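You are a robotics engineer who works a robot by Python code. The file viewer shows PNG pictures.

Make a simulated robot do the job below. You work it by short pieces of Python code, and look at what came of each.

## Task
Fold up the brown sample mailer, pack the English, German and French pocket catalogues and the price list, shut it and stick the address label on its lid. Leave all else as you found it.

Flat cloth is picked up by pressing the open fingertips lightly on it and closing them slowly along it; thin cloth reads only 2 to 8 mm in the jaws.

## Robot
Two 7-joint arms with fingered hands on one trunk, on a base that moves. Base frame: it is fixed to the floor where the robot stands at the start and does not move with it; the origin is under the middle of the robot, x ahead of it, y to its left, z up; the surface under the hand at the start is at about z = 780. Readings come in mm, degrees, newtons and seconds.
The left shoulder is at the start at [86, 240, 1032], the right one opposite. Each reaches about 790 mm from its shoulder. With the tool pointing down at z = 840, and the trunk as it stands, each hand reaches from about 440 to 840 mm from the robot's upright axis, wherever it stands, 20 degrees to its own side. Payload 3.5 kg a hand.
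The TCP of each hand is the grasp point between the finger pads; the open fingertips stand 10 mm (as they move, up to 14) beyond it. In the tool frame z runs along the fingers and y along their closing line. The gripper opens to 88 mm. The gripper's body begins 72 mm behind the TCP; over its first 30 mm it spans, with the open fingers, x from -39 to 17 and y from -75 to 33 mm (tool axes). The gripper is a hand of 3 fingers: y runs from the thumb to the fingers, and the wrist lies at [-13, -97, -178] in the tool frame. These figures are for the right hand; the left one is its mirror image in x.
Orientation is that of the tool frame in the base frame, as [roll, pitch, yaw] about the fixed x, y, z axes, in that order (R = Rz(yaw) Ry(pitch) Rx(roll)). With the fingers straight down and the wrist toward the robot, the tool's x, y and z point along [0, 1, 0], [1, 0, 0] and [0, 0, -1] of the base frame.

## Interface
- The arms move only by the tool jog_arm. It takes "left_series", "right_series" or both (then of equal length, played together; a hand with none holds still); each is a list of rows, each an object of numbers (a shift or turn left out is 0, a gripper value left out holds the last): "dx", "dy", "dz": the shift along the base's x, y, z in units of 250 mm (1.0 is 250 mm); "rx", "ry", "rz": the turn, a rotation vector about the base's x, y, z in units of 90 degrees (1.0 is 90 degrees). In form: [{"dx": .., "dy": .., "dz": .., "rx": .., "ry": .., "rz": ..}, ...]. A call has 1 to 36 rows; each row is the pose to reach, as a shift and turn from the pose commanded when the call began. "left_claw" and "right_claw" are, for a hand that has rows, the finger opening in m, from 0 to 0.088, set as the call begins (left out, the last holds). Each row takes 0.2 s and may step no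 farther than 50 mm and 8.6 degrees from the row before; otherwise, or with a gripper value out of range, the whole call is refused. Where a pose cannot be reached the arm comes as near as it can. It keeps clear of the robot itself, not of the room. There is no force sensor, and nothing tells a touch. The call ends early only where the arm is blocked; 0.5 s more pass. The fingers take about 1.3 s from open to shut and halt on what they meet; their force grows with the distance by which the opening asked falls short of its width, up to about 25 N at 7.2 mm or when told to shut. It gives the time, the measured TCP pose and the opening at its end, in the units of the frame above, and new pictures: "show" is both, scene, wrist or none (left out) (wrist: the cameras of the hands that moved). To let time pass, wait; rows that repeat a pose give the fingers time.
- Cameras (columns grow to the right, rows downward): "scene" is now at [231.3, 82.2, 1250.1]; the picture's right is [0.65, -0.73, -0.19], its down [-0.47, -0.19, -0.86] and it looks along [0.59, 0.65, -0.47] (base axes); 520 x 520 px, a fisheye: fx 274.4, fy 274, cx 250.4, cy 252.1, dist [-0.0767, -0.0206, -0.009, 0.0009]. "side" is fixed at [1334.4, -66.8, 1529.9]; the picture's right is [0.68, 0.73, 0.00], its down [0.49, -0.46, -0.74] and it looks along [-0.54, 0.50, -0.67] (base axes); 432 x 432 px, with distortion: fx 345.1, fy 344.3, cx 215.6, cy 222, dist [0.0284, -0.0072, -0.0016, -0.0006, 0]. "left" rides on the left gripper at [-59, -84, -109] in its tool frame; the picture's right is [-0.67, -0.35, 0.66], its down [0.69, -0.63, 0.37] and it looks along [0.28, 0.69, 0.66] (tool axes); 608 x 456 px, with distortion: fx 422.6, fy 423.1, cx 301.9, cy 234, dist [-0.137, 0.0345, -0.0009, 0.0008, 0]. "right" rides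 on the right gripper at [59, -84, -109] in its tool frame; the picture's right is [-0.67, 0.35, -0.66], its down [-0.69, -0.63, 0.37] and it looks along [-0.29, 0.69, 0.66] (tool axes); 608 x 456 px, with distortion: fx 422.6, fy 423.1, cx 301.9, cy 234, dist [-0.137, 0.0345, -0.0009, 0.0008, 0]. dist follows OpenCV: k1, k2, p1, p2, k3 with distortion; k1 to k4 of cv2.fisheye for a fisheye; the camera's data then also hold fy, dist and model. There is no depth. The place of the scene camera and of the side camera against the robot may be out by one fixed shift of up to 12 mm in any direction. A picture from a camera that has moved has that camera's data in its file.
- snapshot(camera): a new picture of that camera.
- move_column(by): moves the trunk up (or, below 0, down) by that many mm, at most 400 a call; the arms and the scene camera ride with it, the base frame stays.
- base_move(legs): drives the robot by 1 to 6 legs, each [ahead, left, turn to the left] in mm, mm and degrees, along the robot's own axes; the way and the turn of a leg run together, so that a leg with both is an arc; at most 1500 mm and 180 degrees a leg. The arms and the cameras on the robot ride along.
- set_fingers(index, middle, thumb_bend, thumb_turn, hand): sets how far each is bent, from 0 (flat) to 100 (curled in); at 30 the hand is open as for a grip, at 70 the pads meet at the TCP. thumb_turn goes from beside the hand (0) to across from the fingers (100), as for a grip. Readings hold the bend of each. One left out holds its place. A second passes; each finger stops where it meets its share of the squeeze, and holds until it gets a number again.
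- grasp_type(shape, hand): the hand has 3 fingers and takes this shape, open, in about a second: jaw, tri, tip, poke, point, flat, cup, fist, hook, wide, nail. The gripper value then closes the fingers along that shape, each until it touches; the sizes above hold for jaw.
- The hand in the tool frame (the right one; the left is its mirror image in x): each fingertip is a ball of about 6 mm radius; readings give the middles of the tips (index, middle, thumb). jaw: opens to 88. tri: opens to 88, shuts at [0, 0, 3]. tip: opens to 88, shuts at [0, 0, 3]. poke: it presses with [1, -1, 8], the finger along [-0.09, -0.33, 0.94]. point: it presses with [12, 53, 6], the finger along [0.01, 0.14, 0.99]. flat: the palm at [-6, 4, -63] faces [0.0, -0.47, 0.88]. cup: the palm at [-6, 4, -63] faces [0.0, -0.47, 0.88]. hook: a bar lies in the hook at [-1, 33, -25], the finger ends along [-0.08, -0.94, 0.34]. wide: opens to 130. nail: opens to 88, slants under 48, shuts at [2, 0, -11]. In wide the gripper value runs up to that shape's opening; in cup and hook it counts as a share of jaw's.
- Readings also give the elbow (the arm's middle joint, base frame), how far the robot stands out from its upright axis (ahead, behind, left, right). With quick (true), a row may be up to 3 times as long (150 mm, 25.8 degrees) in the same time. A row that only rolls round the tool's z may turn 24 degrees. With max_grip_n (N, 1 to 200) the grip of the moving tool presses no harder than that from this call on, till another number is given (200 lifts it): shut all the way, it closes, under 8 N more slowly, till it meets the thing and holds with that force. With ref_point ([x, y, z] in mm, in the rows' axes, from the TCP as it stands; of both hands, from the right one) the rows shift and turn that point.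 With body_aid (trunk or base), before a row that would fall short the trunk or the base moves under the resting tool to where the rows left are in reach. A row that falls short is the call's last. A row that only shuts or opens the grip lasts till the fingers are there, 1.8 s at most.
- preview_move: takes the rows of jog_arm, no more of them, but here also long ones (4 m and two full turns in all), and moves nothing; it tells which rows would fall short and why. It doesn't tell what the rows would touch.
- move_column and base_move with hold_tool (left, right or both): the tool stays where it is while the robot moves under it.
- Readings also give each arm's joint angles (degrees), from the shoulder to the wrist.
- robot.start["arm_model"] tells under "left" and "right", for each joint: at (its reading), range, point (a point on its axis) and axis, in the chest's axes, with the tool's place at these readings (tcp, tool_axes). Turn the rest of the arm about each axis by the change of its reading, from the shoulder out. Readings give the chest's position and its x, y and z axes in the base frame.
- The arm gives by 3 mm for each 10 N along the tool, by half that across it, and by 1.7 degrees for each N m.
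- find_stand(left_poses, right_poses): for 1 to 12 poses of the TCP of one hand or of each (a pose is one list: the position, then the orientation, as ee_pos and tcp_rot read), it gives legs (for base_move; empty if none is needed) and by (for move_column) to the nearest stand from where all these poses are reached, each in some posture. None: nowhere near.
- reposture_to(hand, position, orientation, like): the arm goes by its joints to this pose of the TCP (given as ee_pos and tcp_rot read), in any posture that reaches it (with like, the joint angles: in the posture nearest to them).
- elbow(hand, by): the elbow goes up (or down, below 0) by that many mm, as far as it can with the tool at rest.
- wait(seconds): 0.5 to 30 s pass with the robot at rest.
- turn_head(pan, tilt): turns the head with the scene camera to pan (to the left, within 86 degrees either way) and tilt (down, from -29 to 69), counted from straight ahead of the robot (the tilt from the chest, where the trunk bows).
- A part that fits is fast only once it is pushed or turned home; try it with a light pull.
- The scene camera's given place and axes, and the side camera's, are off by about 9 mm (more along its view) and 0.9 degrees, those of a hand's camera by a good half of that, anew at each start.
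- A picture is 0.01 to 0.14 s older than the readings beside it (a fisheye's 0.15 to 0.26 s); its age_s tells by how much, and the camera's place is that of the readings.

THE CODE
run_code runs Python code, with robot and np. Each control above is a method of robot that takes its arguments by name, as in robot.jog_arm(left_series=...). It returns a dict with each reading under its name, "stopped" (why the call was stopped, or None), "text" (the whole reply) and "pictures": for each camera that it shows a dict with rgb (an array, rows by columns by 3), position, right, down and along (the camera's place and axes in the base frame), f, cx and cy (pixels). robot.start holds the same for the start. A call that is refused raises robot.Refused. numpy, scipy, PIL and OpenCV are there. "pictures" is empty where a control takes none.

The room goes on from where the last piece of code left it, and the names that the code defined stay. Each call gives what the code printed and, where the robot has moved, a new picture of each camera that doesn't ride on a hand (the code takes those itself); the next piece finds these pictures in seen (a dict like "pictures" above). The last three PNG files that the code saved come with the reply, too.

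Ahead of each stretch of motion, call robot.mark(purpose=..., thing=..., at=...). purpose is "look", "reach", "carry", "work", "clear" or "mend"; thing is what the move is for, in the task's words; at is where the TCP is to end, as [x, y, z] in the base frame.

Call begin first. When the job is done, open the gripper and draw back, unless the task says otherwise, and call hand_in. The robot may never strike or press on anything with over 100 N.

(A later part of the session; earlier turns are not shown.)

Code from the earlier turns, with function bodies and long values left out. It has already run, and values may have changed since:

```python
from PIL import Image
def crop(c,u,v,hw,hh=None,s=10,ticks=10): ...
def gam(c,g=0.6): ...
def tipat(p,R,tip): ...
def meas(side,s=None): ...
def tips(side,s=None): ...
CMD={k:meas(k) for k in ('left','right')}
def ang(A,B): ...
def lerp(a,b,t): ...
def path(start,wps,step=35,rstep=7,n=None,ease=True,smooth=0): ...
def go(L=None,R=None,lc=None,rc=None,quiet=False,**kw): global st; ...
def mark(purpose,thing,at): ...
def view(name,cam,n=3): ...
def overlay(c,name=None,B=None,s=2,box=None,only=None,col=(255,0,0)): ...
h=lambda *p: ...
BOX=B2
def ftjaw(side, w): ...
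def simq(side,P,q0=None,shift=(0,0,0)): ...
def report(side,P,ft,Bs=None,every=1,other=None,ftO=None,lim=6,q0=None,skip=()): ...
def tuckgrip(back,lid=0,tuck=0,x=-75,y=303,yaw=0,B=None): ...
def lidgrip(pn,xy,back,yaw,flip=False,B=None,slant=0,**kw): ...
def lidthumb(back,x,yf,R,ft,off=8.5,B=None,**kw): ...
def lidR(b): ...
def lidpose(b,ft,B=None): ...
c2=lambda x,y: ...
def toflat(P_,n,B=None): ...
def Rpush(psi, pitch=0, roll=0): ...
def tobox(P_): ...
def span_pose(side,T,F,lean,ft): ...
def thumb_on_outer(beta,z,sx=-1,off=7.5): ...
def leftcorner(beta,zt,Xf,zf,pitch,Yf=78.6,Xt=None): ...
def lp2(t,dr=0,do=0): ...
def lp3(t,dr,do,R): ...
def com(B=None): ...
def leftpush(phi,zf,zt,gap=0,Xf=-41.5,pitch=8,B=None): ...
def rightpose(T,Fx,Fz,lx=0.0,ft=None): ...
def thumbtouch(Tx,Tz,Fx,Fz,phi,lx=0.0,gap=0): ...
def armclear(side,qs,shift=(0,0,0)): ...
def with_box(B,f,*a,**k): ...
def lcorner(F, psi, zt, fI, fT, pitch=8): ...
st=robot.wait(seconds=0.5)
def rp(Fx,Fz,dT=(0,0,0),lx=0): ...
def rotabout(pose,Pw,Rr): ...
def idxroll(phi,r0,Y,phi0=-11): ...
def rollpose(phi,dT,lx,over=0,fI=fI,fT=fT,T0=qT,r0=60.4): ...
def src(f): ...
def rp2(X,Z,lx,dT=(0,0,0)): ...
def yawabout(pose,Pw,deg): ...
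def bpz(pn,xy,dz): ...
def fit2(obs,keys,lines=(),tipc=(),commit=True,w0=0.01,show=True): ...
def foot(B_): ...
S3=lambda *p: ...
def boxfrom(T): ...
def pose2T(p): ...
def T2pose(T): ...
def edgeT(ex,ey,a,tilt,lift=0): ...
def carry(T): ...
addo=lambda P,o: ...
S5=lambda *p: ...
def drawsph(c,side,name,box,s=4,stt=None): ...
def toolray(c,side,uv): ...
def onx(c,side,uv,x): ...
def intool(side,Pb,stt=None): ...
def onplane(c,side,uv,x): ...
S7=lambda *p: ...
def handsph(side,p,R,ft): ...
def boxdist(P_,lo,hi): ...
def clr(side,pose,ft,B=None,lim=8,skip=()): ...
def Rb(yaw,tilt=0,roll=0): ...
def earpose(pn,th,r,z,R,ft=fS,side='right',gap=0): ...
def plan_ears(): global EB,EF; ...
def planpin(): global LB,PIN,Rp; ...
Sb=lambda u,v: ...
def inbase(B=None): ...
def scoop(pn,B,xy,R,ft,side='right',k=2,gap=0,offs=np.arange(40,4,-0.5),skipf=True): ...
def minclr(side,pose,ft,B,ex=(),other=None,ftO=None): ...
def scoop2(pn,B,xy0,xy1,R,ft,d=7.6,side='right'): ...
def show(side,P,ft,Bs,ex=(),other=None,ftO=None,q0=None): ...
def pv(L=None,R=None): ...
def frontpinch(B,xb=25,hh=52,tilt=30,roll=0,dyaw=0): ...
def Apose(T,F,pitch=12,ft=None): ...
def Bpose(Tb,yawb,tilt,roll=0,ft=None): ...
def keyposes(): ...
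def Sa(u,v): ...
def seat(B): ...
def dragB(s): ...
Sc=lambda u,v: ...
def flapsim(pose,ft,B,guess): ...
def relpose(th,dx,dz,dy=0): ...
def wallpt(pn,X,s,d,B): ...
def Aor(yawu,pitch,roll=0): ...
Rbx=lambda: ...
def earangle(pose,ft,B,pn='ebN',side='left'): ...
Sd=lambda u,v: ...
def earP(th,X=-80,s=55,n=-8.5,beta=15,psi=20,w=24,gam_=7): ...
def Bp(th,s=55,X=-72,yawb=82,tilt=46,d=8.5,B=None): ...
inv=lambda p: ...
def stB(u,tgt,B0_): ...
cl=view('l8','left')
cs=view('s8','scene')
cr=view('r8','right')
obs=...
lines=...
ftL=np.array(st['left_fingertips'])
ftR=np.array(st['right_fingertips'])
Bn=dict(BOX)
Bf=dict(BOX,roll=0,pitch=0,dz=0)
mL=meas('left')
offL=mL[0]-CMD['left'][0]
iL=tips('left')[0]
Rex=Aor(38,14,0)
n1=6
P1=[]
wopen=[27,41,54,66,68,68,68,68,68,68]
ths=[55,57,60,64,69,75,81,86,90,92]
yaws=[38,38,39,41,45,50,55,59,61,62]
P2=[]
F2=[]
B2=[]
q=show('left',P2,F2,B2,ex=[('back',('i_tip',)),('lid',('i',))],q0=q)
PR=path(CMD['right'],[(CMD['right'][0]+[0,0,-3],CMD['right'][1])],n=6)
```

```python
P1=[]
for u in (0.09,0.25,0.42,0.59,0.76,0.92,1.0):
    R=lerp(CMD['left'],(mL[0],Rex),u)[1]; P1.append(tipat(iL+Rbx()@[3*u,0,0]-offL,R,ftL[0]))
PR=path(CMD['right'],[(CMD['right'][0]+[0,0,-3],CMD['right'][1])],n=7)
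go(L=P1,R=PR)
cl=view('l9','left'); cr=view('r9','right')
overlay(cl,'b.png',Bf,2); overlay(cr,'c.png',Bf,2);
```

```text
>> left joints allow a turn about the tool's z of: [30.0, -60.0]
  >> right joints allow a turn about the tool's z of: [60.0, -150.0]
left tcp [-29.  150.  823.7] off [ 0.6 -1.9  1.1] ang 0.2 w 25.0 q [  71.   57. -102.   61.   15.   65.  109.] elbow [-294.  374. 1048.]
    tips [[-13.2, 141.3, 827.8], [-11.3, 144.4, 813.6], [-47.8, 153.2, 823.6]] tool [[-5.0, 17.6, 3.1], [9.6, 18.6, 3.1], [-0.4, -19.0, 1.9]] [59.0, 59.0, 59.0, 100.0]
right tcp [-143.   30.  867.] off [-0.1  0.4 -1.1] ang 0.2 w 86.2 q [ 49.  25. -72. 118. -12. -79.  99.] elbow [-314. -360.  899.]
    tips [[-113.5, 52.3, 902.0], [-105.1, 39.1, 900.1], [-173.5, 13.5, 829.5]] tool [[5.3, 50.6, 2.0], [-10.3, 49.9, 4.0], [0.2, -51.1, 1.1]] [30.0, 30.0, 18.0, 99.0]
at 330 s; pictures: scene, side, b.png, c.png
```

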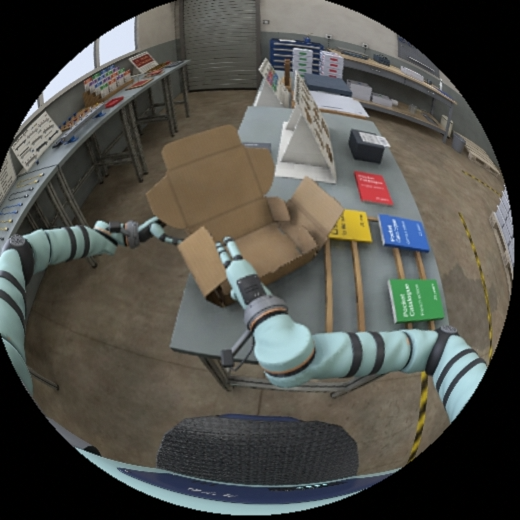

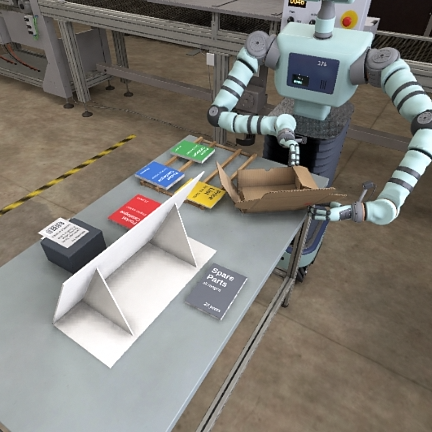

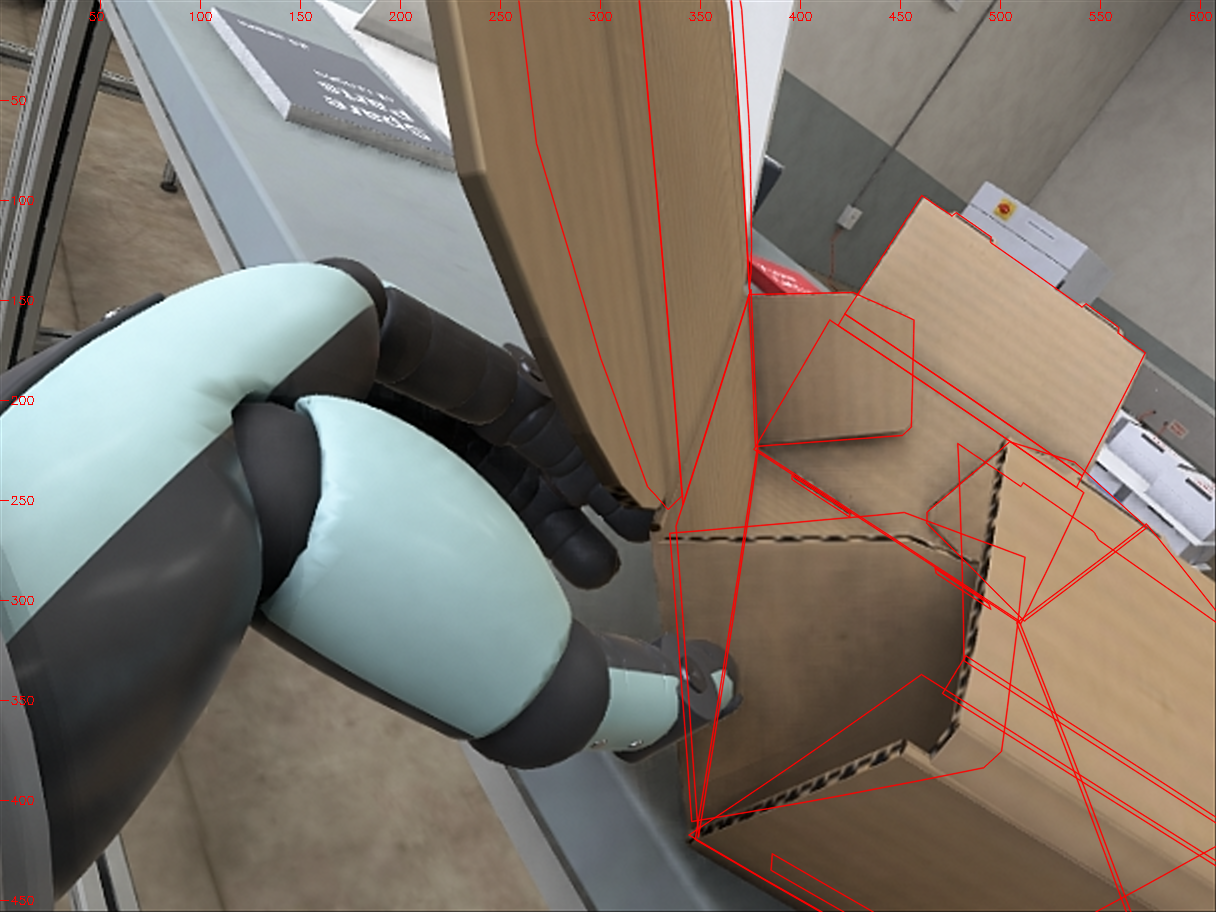

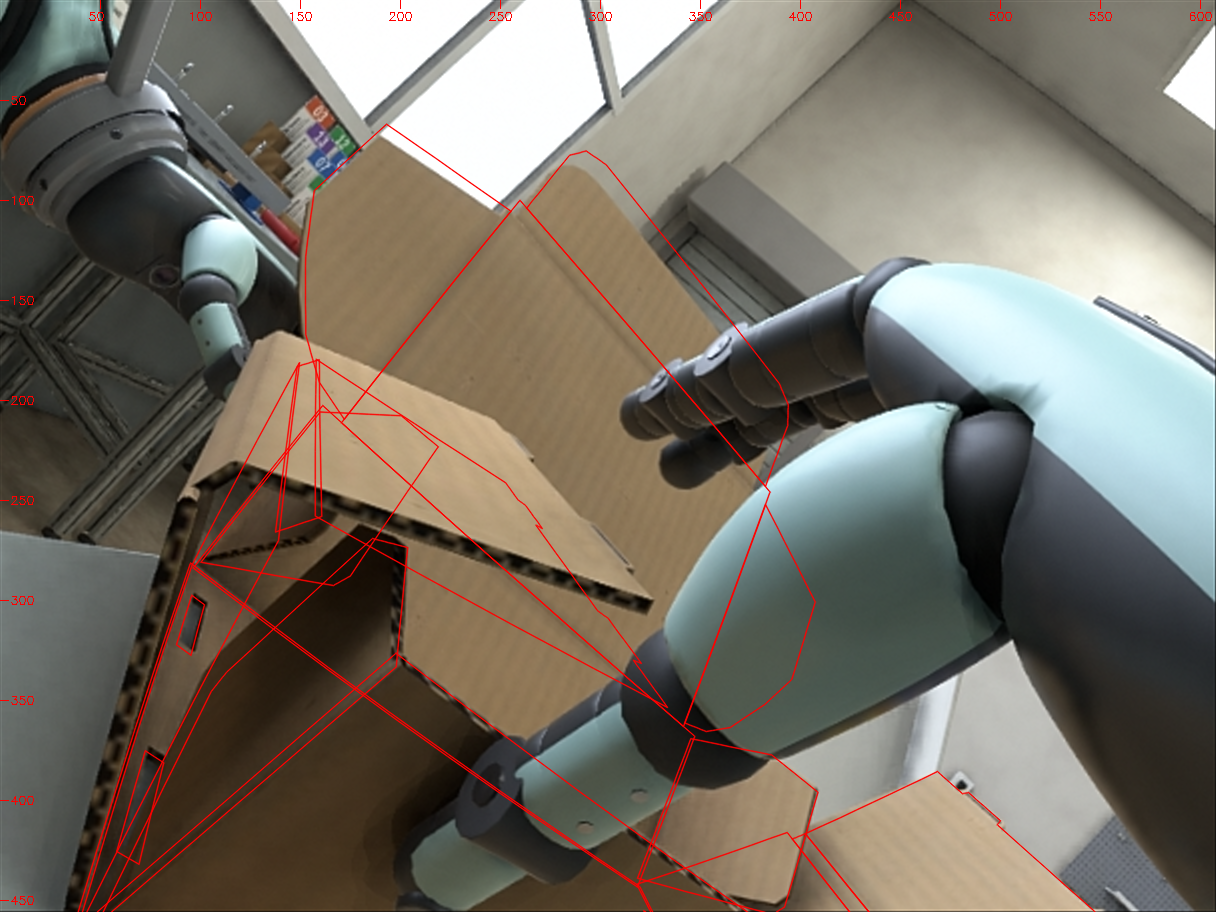

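```python
BOX.update(Bf)
obs=[(cl,('ebN',(-150,137),-1),h(905,538)),(cl,('ebN',(-108.2,139.5),-1),h(660,540)),(cl,('back',(108.2,141.3),0),h(750,293)),(cl,('base',(109.7,71.3),0),h(757,448)),(cl,('inN',(-254.2,66),-1),h(1003,441)),(cl,('outN',(-179.7,72.5),-1),h(905,744)),(cl,('outN',(-109.7,72.5),-1),h(693,838)),(cl,('inF',(254.2,66),0),h(922,197)),(cl,('inF',(254.2,-66),0),h(1146,352)),
(cr,('outN',(-179.7,-72.5),-1),h(187,499)),(cr,('inN',(-186.2,-68),-1),h(238,467)),(cr,('inN',(-254.2,-66),-1),h(650,606)),(cr,('front',(-108.2,-140.5),-1),h(400,657)),(cr,('inF',(254.2,66),0),h(936,772)),(cr,('dN',(-160,252),0),h(380,133)),(cr,('ebF',(174.7,124),0),h(818,790))]
lines=[(cr,('outN',(-110,-72.5),(-179,-72.5),-1),h(72,905)),(cr,('front',(-108,-140.5),(-11,-140.5),-1),h(738,905))]
B=fit2(obs,['x','y','a','roll','pitch','dz','front','back','lid','outN','spN','inN','ebN','outF'],lines,w0=0.05)
ftL=np.array(st['left_fingertips']); ftR=np.array(st['right_fingertips'])
print([inv(t).round() for t in tips('right')],[inv(t).round() for t in tips('left')],clr('left',meas('left'),ftL,BOX),clr('right',meas('right'),ftR,BOX))
Bf=dict(BOX,roll=0,pitch=0,dz=0); X0=inv(tips('left')[0])[0]
wopen=[33,47,60,68,68,68,68,68,68,68,68]; ths=[53,54,55,57,61,66,72,79,85,90,92]; yaws=[33,30,30,31,35,41,47,53,57,60,61]; rolls=[5,10,12,12,12,12,11,10,9,8,8]
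P2=[];F2=[];B2=[]
for w_,th,yw,ro in zip(wopen,ths,yaws,rolls):
    u=(th-53)/39; B=dict(Bf,back=th,front=Bf['front']+(92-Bf['front'])*u,outN=Bf['outN']+(72-Bf['outN'])*max(0,(th-70)/22),efN=90); f=ftjaw('left',w_)
    P2.append(tipat(wallpt('back',X0+1-3*u,61,8,B),Aor(yw,14-4*u,ro),f[0])); F2.append(f); B2.append(B)
q=show('left',P2,F2,B2,ex=[('back',('i','m')),('lid',('i',)),('dN',('i',))])
for p,f,B in zip(P2,F2,B2): print([tobox(p[0]+p[1]@x).round().tolist() for x in f],clr('left',p,f,dict(B,outN=Bf['outN']),lim=5))
```

```text
{'x': -54.6, 'y': -0.3, 'a': -53.7, 'roll': -0.7, 'pitch': -0.1, 'dz': 0.2, 'front': 79.8, 'back': 52.4, 'lid': 0.6, 'outN': 65.1, 'spN': 39.3, 'inN': 54.6, 'ebN': 95.4, 'outF': 54.1} resid [[2.5, -1.1], [-1.2, 0.1], [-1.3, -0.2], [1.3, 1.9], [-1.4, -3.0], [0.0, 1.4], [-2.2, 1.6], [0.0, -0.1], [0.9, -0.2], [0.2, 0.5], [-1.9, -1.6], [2.1, 1.9], [-0.8, -0.3], [1.1, 0.8], [-0.1, -0.0], [-0.5, -0.1]] [-2.3, -0.5]
[array([-77., -18., 119.]), array([-61., -19., 117.]), array([-81., -88.,  46.])] [array([-89., 117.,  47.]), array([-91., 120.,  33.]), array([-120.,   96.,   42.])] ['back:i_tip:-0', 'lid:i_tip:1', 'ebN:t_tip:5', 'dN:i4:6'] ['front:t_tip:1']
0 [-34. 150. 820.] (11.8, 'ebN:t_tip') [  70.   51. -101.   49.    7.   80.  103.] err 0
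1 [-40. 153. 818.] (12.2, 'ebN:i4') [  68.   46. -101.   39.    1.   91.   97.] err 0
2 [-45. 156. 816.] (11.3, 'ebN:i4') [  68.   47. -100.   40.    1.   93.   94.] err 0
3 [-51. 156. 817.] (10.8, 'ebN:i4') [  67.   49. -100.   45.    3.   89.   94.] err 0
4 [-55. 152. 819.] (10.2, 'ebN:i4') [ 66.  54. -98.  55.   8.  80.  94.] err 0
5 [-60. 146. 822.] (9.4, 'ebN:i4') [ 64.  59. -95.  66.  17.  68.  92.] err 0
6 [-67. 139. 826.] (8.5, 'ebN:i4') [ 61.  63. -91.  77.  26.  57.  89.] err 0
7 [-73. 131. 829.] (5.7, 'outN:t_tip') [ 56.  66. -86.  86.  37.  48.  83.] err 0
8 [-79. 125. 831.] (2.5, 'outN:t_tip') [ 52.  67. -81.  91.  46.  42.  77.] err 0
9 [-84. 119. 833.] (0.2, 'outN:t_tip') [ 49.  67. -77.  96.  53.  38.  71.] err 0
10 [-86. 118. 833.] (-0.3, 'outN:t_tip') [ 47.  67. -76.  97.  56.  37.  68.] err 0
[[-88.0, 114.0, 44.0], [-89.0, 117.0, 30.0], [-127.0, 91.0, 35.0]] ['back:i_tip:-0', 'lid:i4:5']
[[-88.0, 113.0, 44.0], [-87.0, 117.0, 31.0], [-140.0, 87.0, 30.0]] ['back:i_tip:-0', 'lid:i4:5']
[[-89.0, 112.0, 45.0], [-87.0, 116.0, 32.0], [-151.0, 82.0, 26.0]] ['back:i_tip:-0', 'lid:i4:5']
[[-89.0, 110.0, 46.0], [-87.0, 114.0, 33.0], [-157.0, 76.0, 26.0]] ['back:i_tip:0', 'lid:i_tip:5']
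[[-89.0, 107.0, 49.0], [-87.0, 111.0, 36.0], [-155.0, 67.0, 28.0]] ['back:i_tip:0', 'lid:i_tip:5']
[[-89.0, 103.0, 52.0], [-88.0, 107.0, 39.0], [-151.0, 56.0, 31.0]] ['back:i_tip:0', 'lid:i_tip:5']
[[-90.0, 97.0, 55.0], [-89.0, 101.0, 41.0], [-146.0, 44.0, 35.0]] ['back:i_tip:-0', 'lid:i_tip:5']
[[-90.0, 90.0, 58.0], [-90.0, 94.0, 44.0], [-140.0, 30.0, 39.0]] ['back:i_tip:0', 'lid:i_tip:5', 'outN:t_tip:3']
[[-91.0, 84.0, 59.0], [-91.0, 87.0, 46.0], [-136.0, 20.0, 42.0]] ['back:i_tip:-0', 'lid:i_tip:5', 'outN:t_tip:-2']
[[-91.0, 78.0, 60.0], [-91.0, 81.0, 46.0], [-133.0, 12.0, 44.0]] ['back:i_tip:-0', 'lid:i_tip:5', 'outN:t_tip:-5']
[[-91.0, 76.0, 60.0], [-92.0, 79.0, 47.0], [-132.0, 10.0, 45.0]] ['back:i_tip:-0', 'lid:i_tip:5', 'outN:t_tip:-6']
at 330 s; pictures: none, as the robot has not moved
```

```python
yaws=[33,30,30,31,35,41,47,52,56,58,59]; ths=[53,54,55,57,61,66,72,79,85,90,92.5]
offL=np.array([0.3,-1.5,1.1]); offR=np.array([-0.3,0.3,-1.1]); RR=CMD['right'][1]
P2=[];PR=[];B2=[]
for w_,th,yw,ro in zip(wopen,ths,yaws,rolls):
    u=(th-53)/39.5; B=dict(Bf,back=th,front=Bf['front']+(92.5-Bf['front'])*u,outN=Bf['outN']+(72-Bf['outN'])*max(0,(th-70)/22),efN=90,ebN=85); f=ftjaw('left',w_)
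    p=tipat(wallpt('back',X0+1-3*u,61,8,B),Aor(yw,14-4*u,ro),f[0]); P2.append((p[0]-offL-[0,0,u],p[1])); B2.append(B)
    p=tipat(wallpt('front',-81,48,8.5,B),RR,ftR[2]); PR.append((p[0]-offR-[0,0,u],p[1]))
print((PR[0][0]-CMD['right'][0]).round(1),(P2[0][0]-CMD['left'][0]).round(1),ang(P2[0][1],CMD['left'][1]))
t=pv(L=P2,R=PR); print(t)
if 'every row is in reach' in t:
    mark('work','sample mailer: raise the back and front walls upright',P2[-1][0])
    go(L=P2,R=PR,lc=68); BOX.update(B2[-1])
    cl=view('l10','left'); cr=view('r10','right'); cs=view('s10','scene')
    overlay(cs,'a.png',BOX,5,(120,122,350,322)); overlay(cl,'b.png',BOX,2); overlay(cr,'c.png',BOX,2)
```

```text
[ 0.8  0.1 -2.2] [-4.9 -0.6 -3.8] 8.099877582821168
every row is in reach
  >> left joints allow a turn about the tool's z of: [100.0, -70.0]
  >> right joints allow a turn about the tool's z of: [60.0, -150.0]
left tcp [-86.8 118.7 832.4] off [-0.3 -1.5  1.7] ang 0.5 w 68.7 q [ 48.  67. -77.  96.  52.  38.  71.] elbow [-377.  430. 1017.]
    tips [[-47.2, 117.6, 842.0], [-45.9, 119.7, 828.7], [-126.9, 113.0, 826.1]] tool [[-4.9, 40.3, 3.2], [8.7, 40.0, 3.6], [0.3, -40.9, 2.7]] [38.0, 39.0, 39.0, 99.0]
right tcp [-133.5   35.9  867.4] off [ 0.1 -0.   0.1] ang 0.3 w 78.2 q [ 51.  25. -72. 116. -11. -78. 100.] elbow [-306. -357.  905.]
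    tips [[-104.1, 58.3, 902.4], [-95.7, 45.1, 900.6], [-162.1, 20.6, 832.0]] tool [[5.3, 50.6, 2.0], [-10.3, 49.9, 4.0], [0.5, -48.0, 1.3]] [30.0, 30.0, 38.0, 98.0]
at 334 s; pictures: scene, side, a.png, b.png, c.png
```

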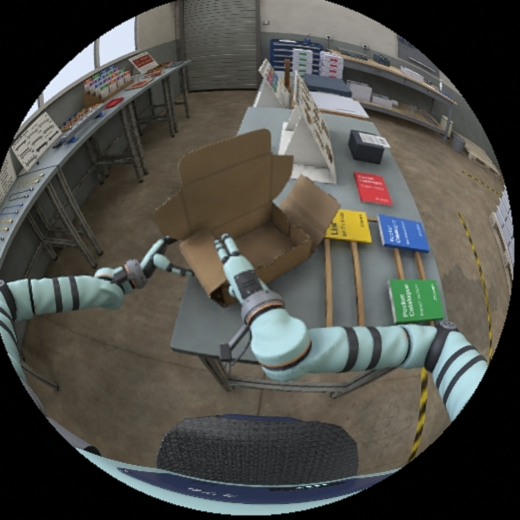

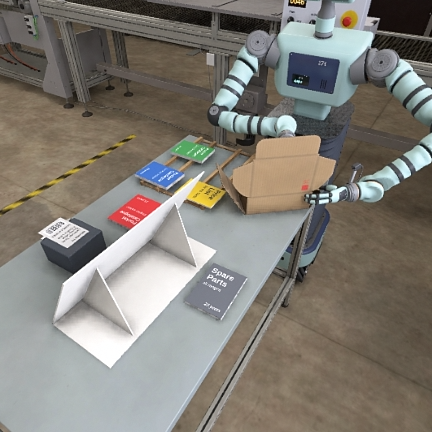

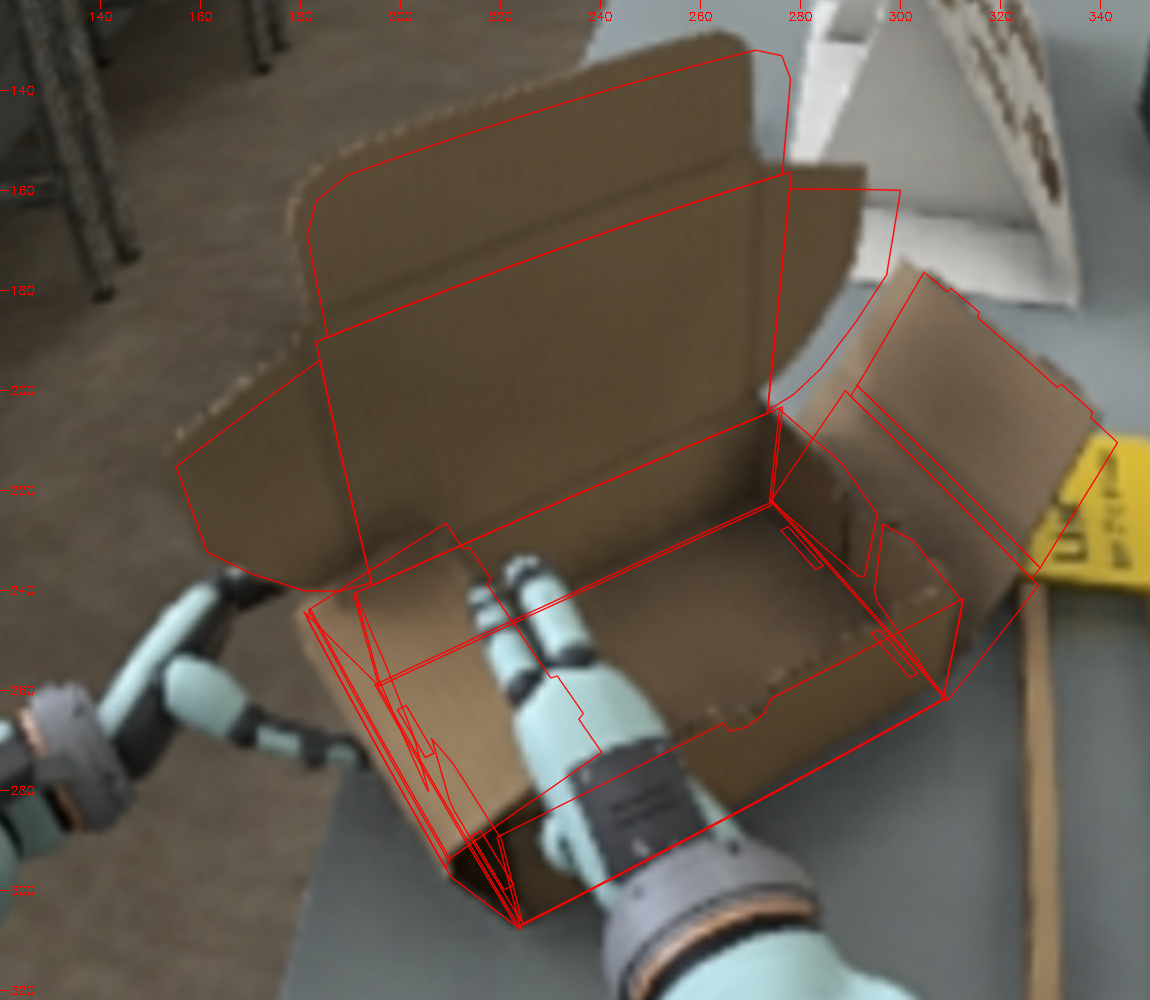

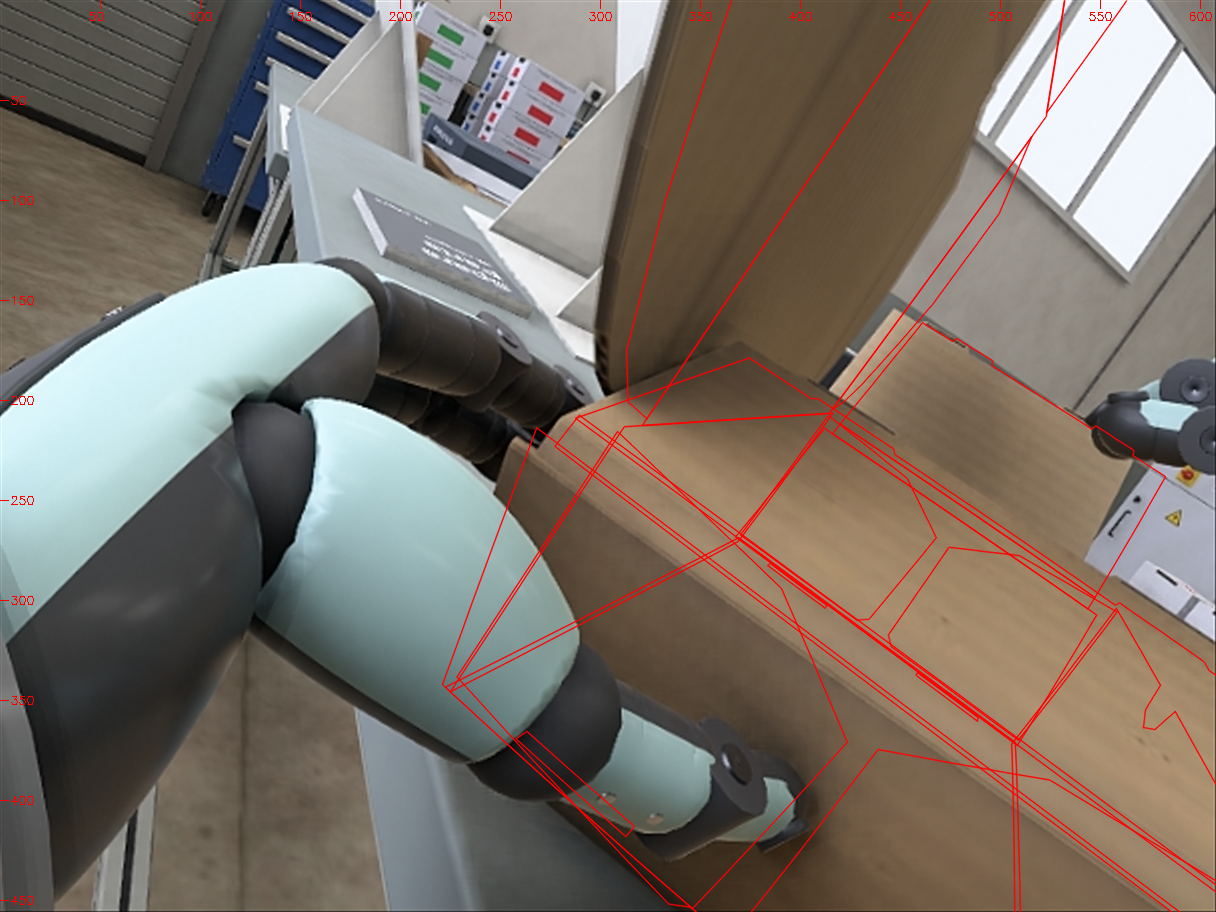

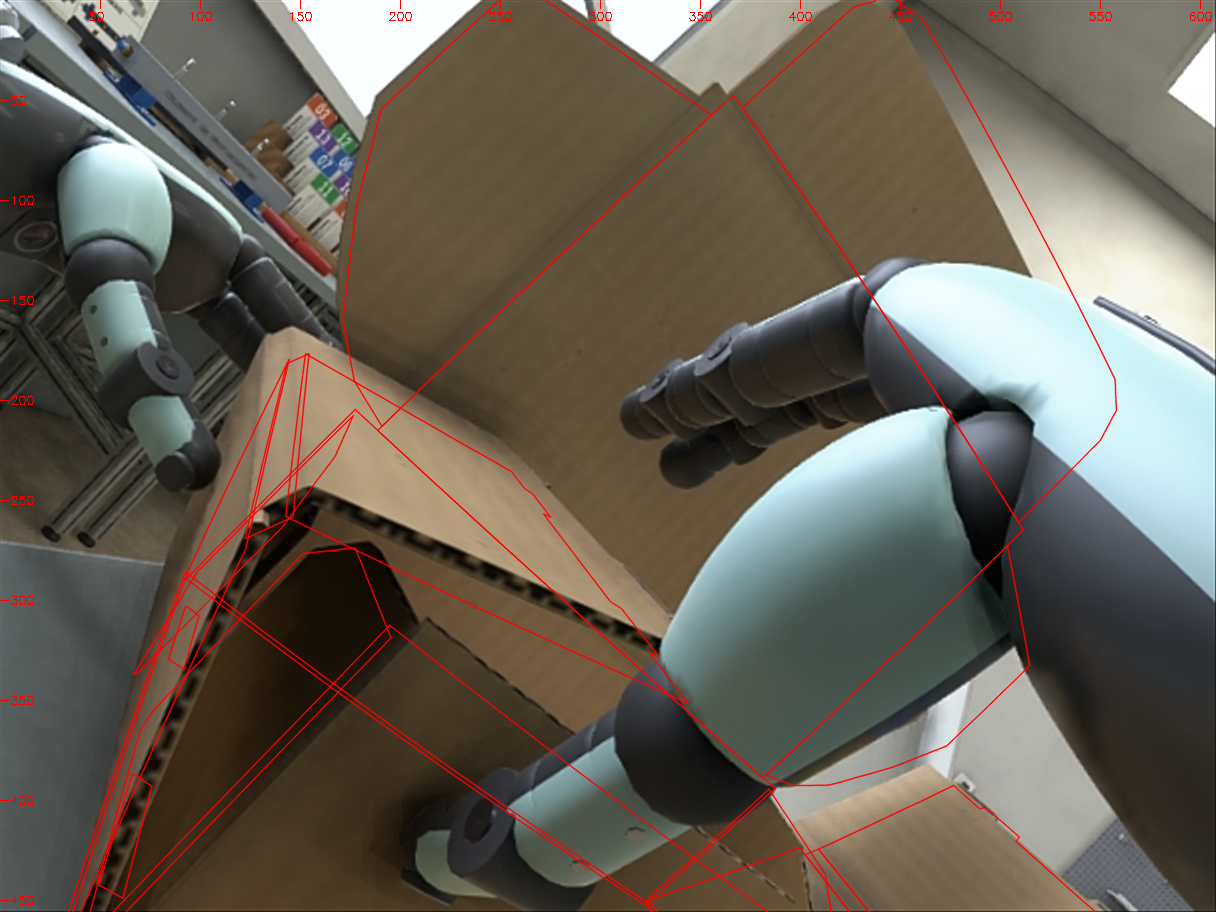

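```python
cd=view('d10','side')
Image.fromarray(gam(crop(cs,235,222,115,100,5,ticks=20),0.7)).save('a.png')
Image.fromarray(crop(cd,280,175,80,60,7,ticks=20)).save('b.png')
Image.fromarray(gam(crop(cr,304,228,304,228,2,ticks=50),0.6)).save('c.png')
```

```text
Traceback (most recent call last):
  File "code215", line 2, in <module>
    Image.fromarray(gam(crop(cs,235,222,115,100,5,ticks=20),0.7)).save('a.png')
                    ~~~^^^^^^^^^^^^^^^^^^^^^^^^^^^^^^^^^^^^^^^^^
  File "code13", line 3, in gam
    d=dict(c); d['rgb']=(255*(np.asarray(c['rgb'])/255.)**g).astype(np.uint8); return d
ValueError: dictionary update sequence element #0 has length 1150; 2 is required
at 336 s; pictures: none, as the robot has not moved
```

```python
cl=view('l10','left'); cr=view('r10','right'); cs=view('s10','scene')
Image.fromarray(crop(gam(cs,0.7),235,222,115,100,5,ticks=20)).save('a.png')
Image.fromarray(crop(cd,280,175,80,60,7,ticks=20)).save('b.png')
Image.fromarray(crop(gam(cr,0.6),304,228,304,228,2,ticks=50)).save('c.png')
```

```text
at 339 s; pictures: a.png, b.png, c.png
```

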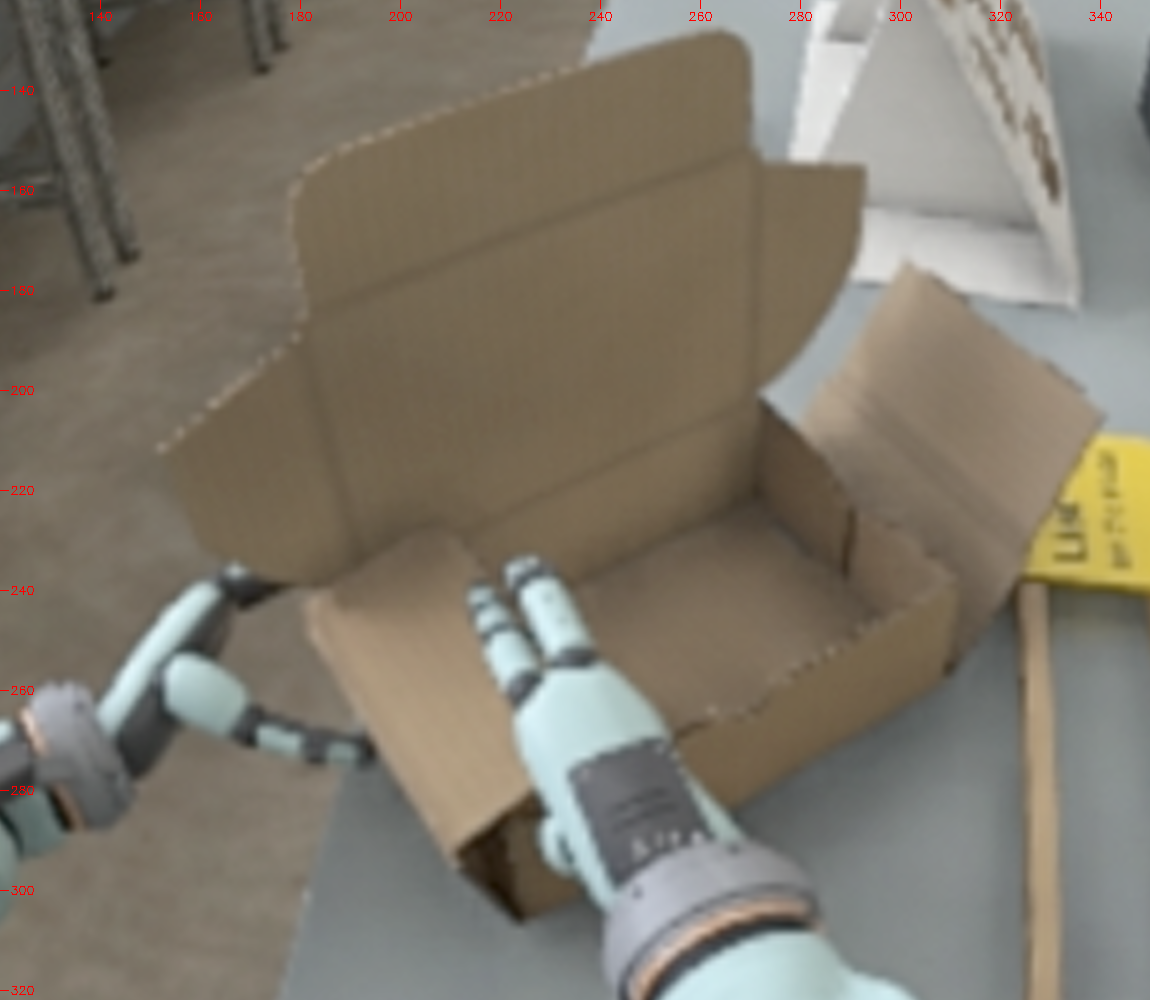

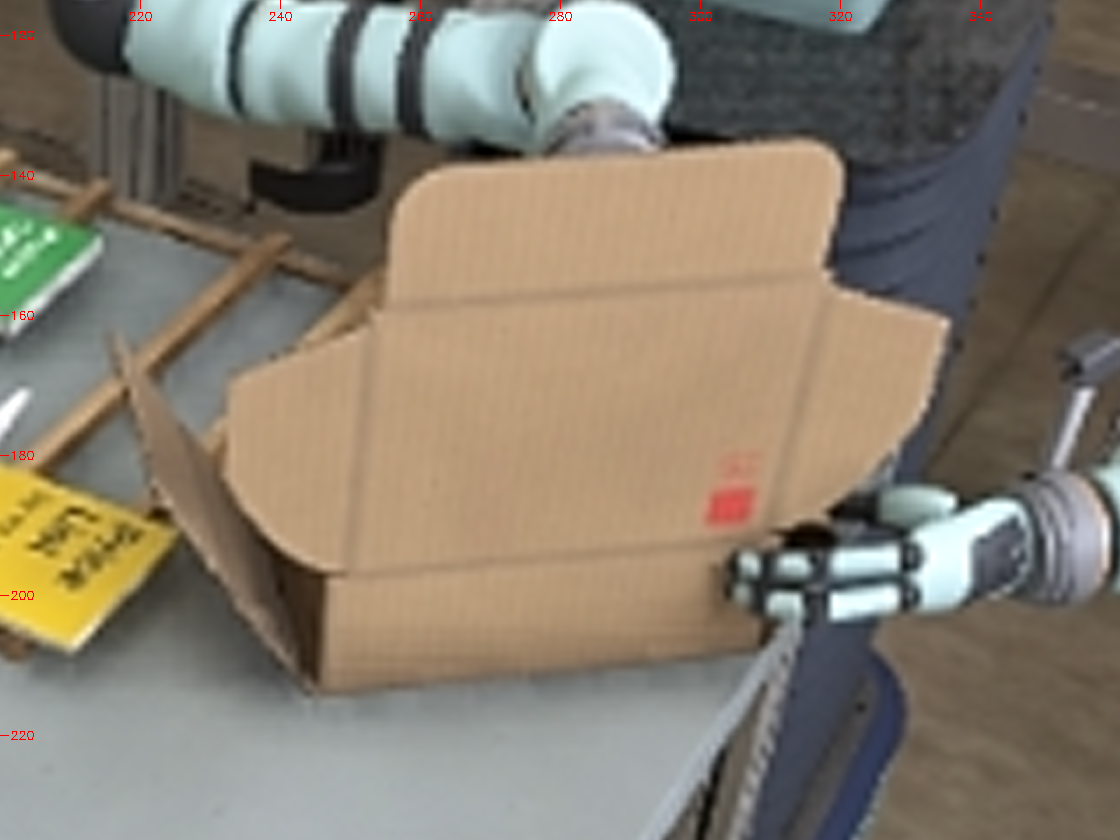

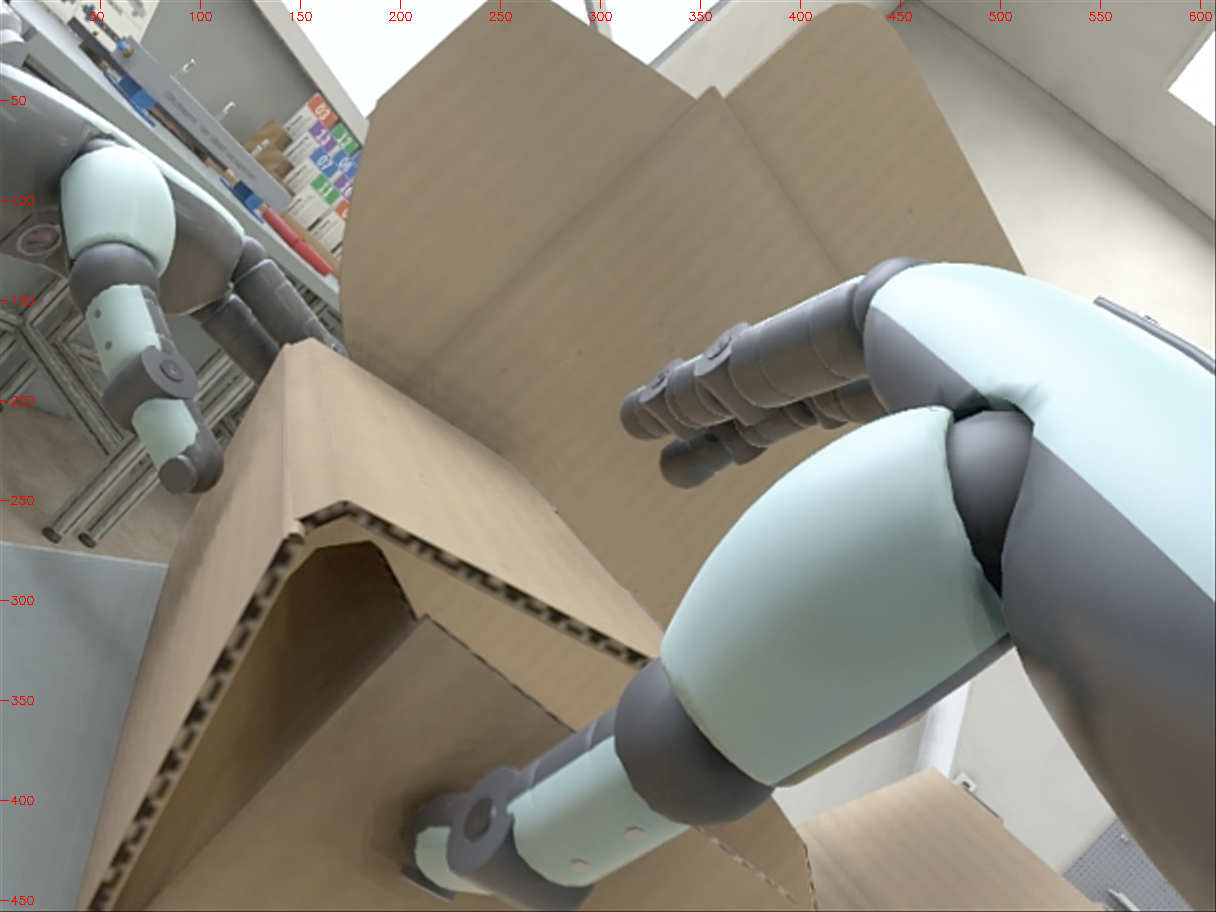

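```python
Se=lambda u,v:(200+u/7,115+v/7)
obs=[(cs,('outN',(-179.7,-72.5),-1),Sa(456,868)),(cs,('outN',(-109.7,-72.5),-1),Sa(520,924)),(cs,('dN',(-160,252),0),Sa(158,450)),(cs,('dF',(160,252),0),Sa(865,166)),(cs,('inF',(254.2,66),0),Sa(907,260)),(cs,('inF',(254.2,-66),0),Sa(1104,413)),(cs,('base',(109.7,71.3),0),Sa(755,498)),(cs,('front',(108.2,-140.5),0),Sa(954,577)),(cs,('base',(109.7,-71.3),-2),Sa(947,678)),(cs,('back',(108.2,141.3),0),Sa(759,396)),
(cd,('back',(108.2,141.3),-2),Se(326,574)),(cd,('base',(108.2,71.3),-2),Se(318,694)),(cd,('dF',(160,252),-2),Se(230,382)),(cd,('dN',(-160,252),-2),Se(950,322)),(cd,('lid',(-99.5,280.8),-2),Se(832,272)),(cd,('lid',(99.5,280.8),-2),Se(373,312)),
(cr,('outN',(-179.7,-72.5),-1),h(296,538)),(cr,('inN',(-186.2,-68),-1),h(346,507)),(cr,('front',(-108.2,-140.5),-1),h(427,616)),(cr,('inF',(254.2,66),0),h(934,769)),(cr,('lid',(-99.5,280.8),0),h(712,86)),(cr,('dN',(-160,203),0),h(379,98)),(cr,('outN',(-179.7,72.5),-2),h(284,345)),(cr,('efN',(-150,-137),-1),h(374,543)),(cr,('efN',(-174.7,-124),-1),h(318,547))]
lines=[(cr,('outN',(-110,-72.5),(-179,-72.5),-1),h(97,905)),(cr,('front',(-108,-140.5),(-11,-140.5),-1),h(790,888)),(cr,('inN',(-190,-68),(-254,-66),-1),h(640,661)),(cr,('front',(-108.2,-72),(-108.2,-140),-2),h(175,890))]
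B=fit2(obs,['x','y','a','roll','pitch','dz','front','back','lid','outN','spN','inN','efN','outF'],lines,w0=0.05)
ftL=np.array(st['left_fingertips']); ftR=np.array(st['right_fingertips'])
print([inv(t).round() for t in tips('right')],[inv(t).round() for t in tips('left')],clr('left',meas('left'),ftL,BOX),clr('right',meas('right'),ftR,BOX))
overlay(cs,'a.png',BOX,5,(120,122,350,322)); overlay(cl,'b.png',BOX,2); overlay(cr,'c.png',BOX,2);
```

```text
{'x': -54.3, 'y': 1.9, 'a': -51.4, 'roll': -1.2, 'pitch': 0.2, 'dz': 2.9, 'front': 92.6, 'back': 89.6, 'lid': 0.6, 'outN': 73.8, 'spN': 43.8, 'inN': 50.6, 'efN': 92.7, 'outF': 53.1} resid [[0.4, 0.7], [0.8, 1.0], [0.3, 0.5], [-0.2, 0.4], [-0.3, 0.3], [0.3, 1.2], [0.9, -0.4], [0.4, 0.4], [-1.1, 1.4], [0.6, -0.2], [0.4, 0.7], [0.0, -0.2], [-0.5, 0.5], [0.1, -0.1], [-0.1, 0.5], [-0.1, 0.5], [-0.5, 0.1], [-0.4, 0.1], [-0.3, -1.2], [0.5, -0.1], [0.1, 0.2], [-1.2, -1.4], [-0.2, 0.4], [0.6, -2.2], [0.4, 0.7]] [-5.1, -2.7, -0.0, 2.6]
[array([-76.,  -6., 117.]), array([-60.,  -8., 115.]), array([-82., -74.,  45.])] [array([-86.,  76.,  58.]), array([-87.,  79.,  45.]), array([-132.,   12.,   41.])] ['back:i_tip:-2', 'lid:i4:5', 'ebN:i3:8', 'outN:t_tip:3', 'dN:i4:7'] ['front:t_tip:-3']
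at 339 s; pictures: a.png, b.png, c.png
```

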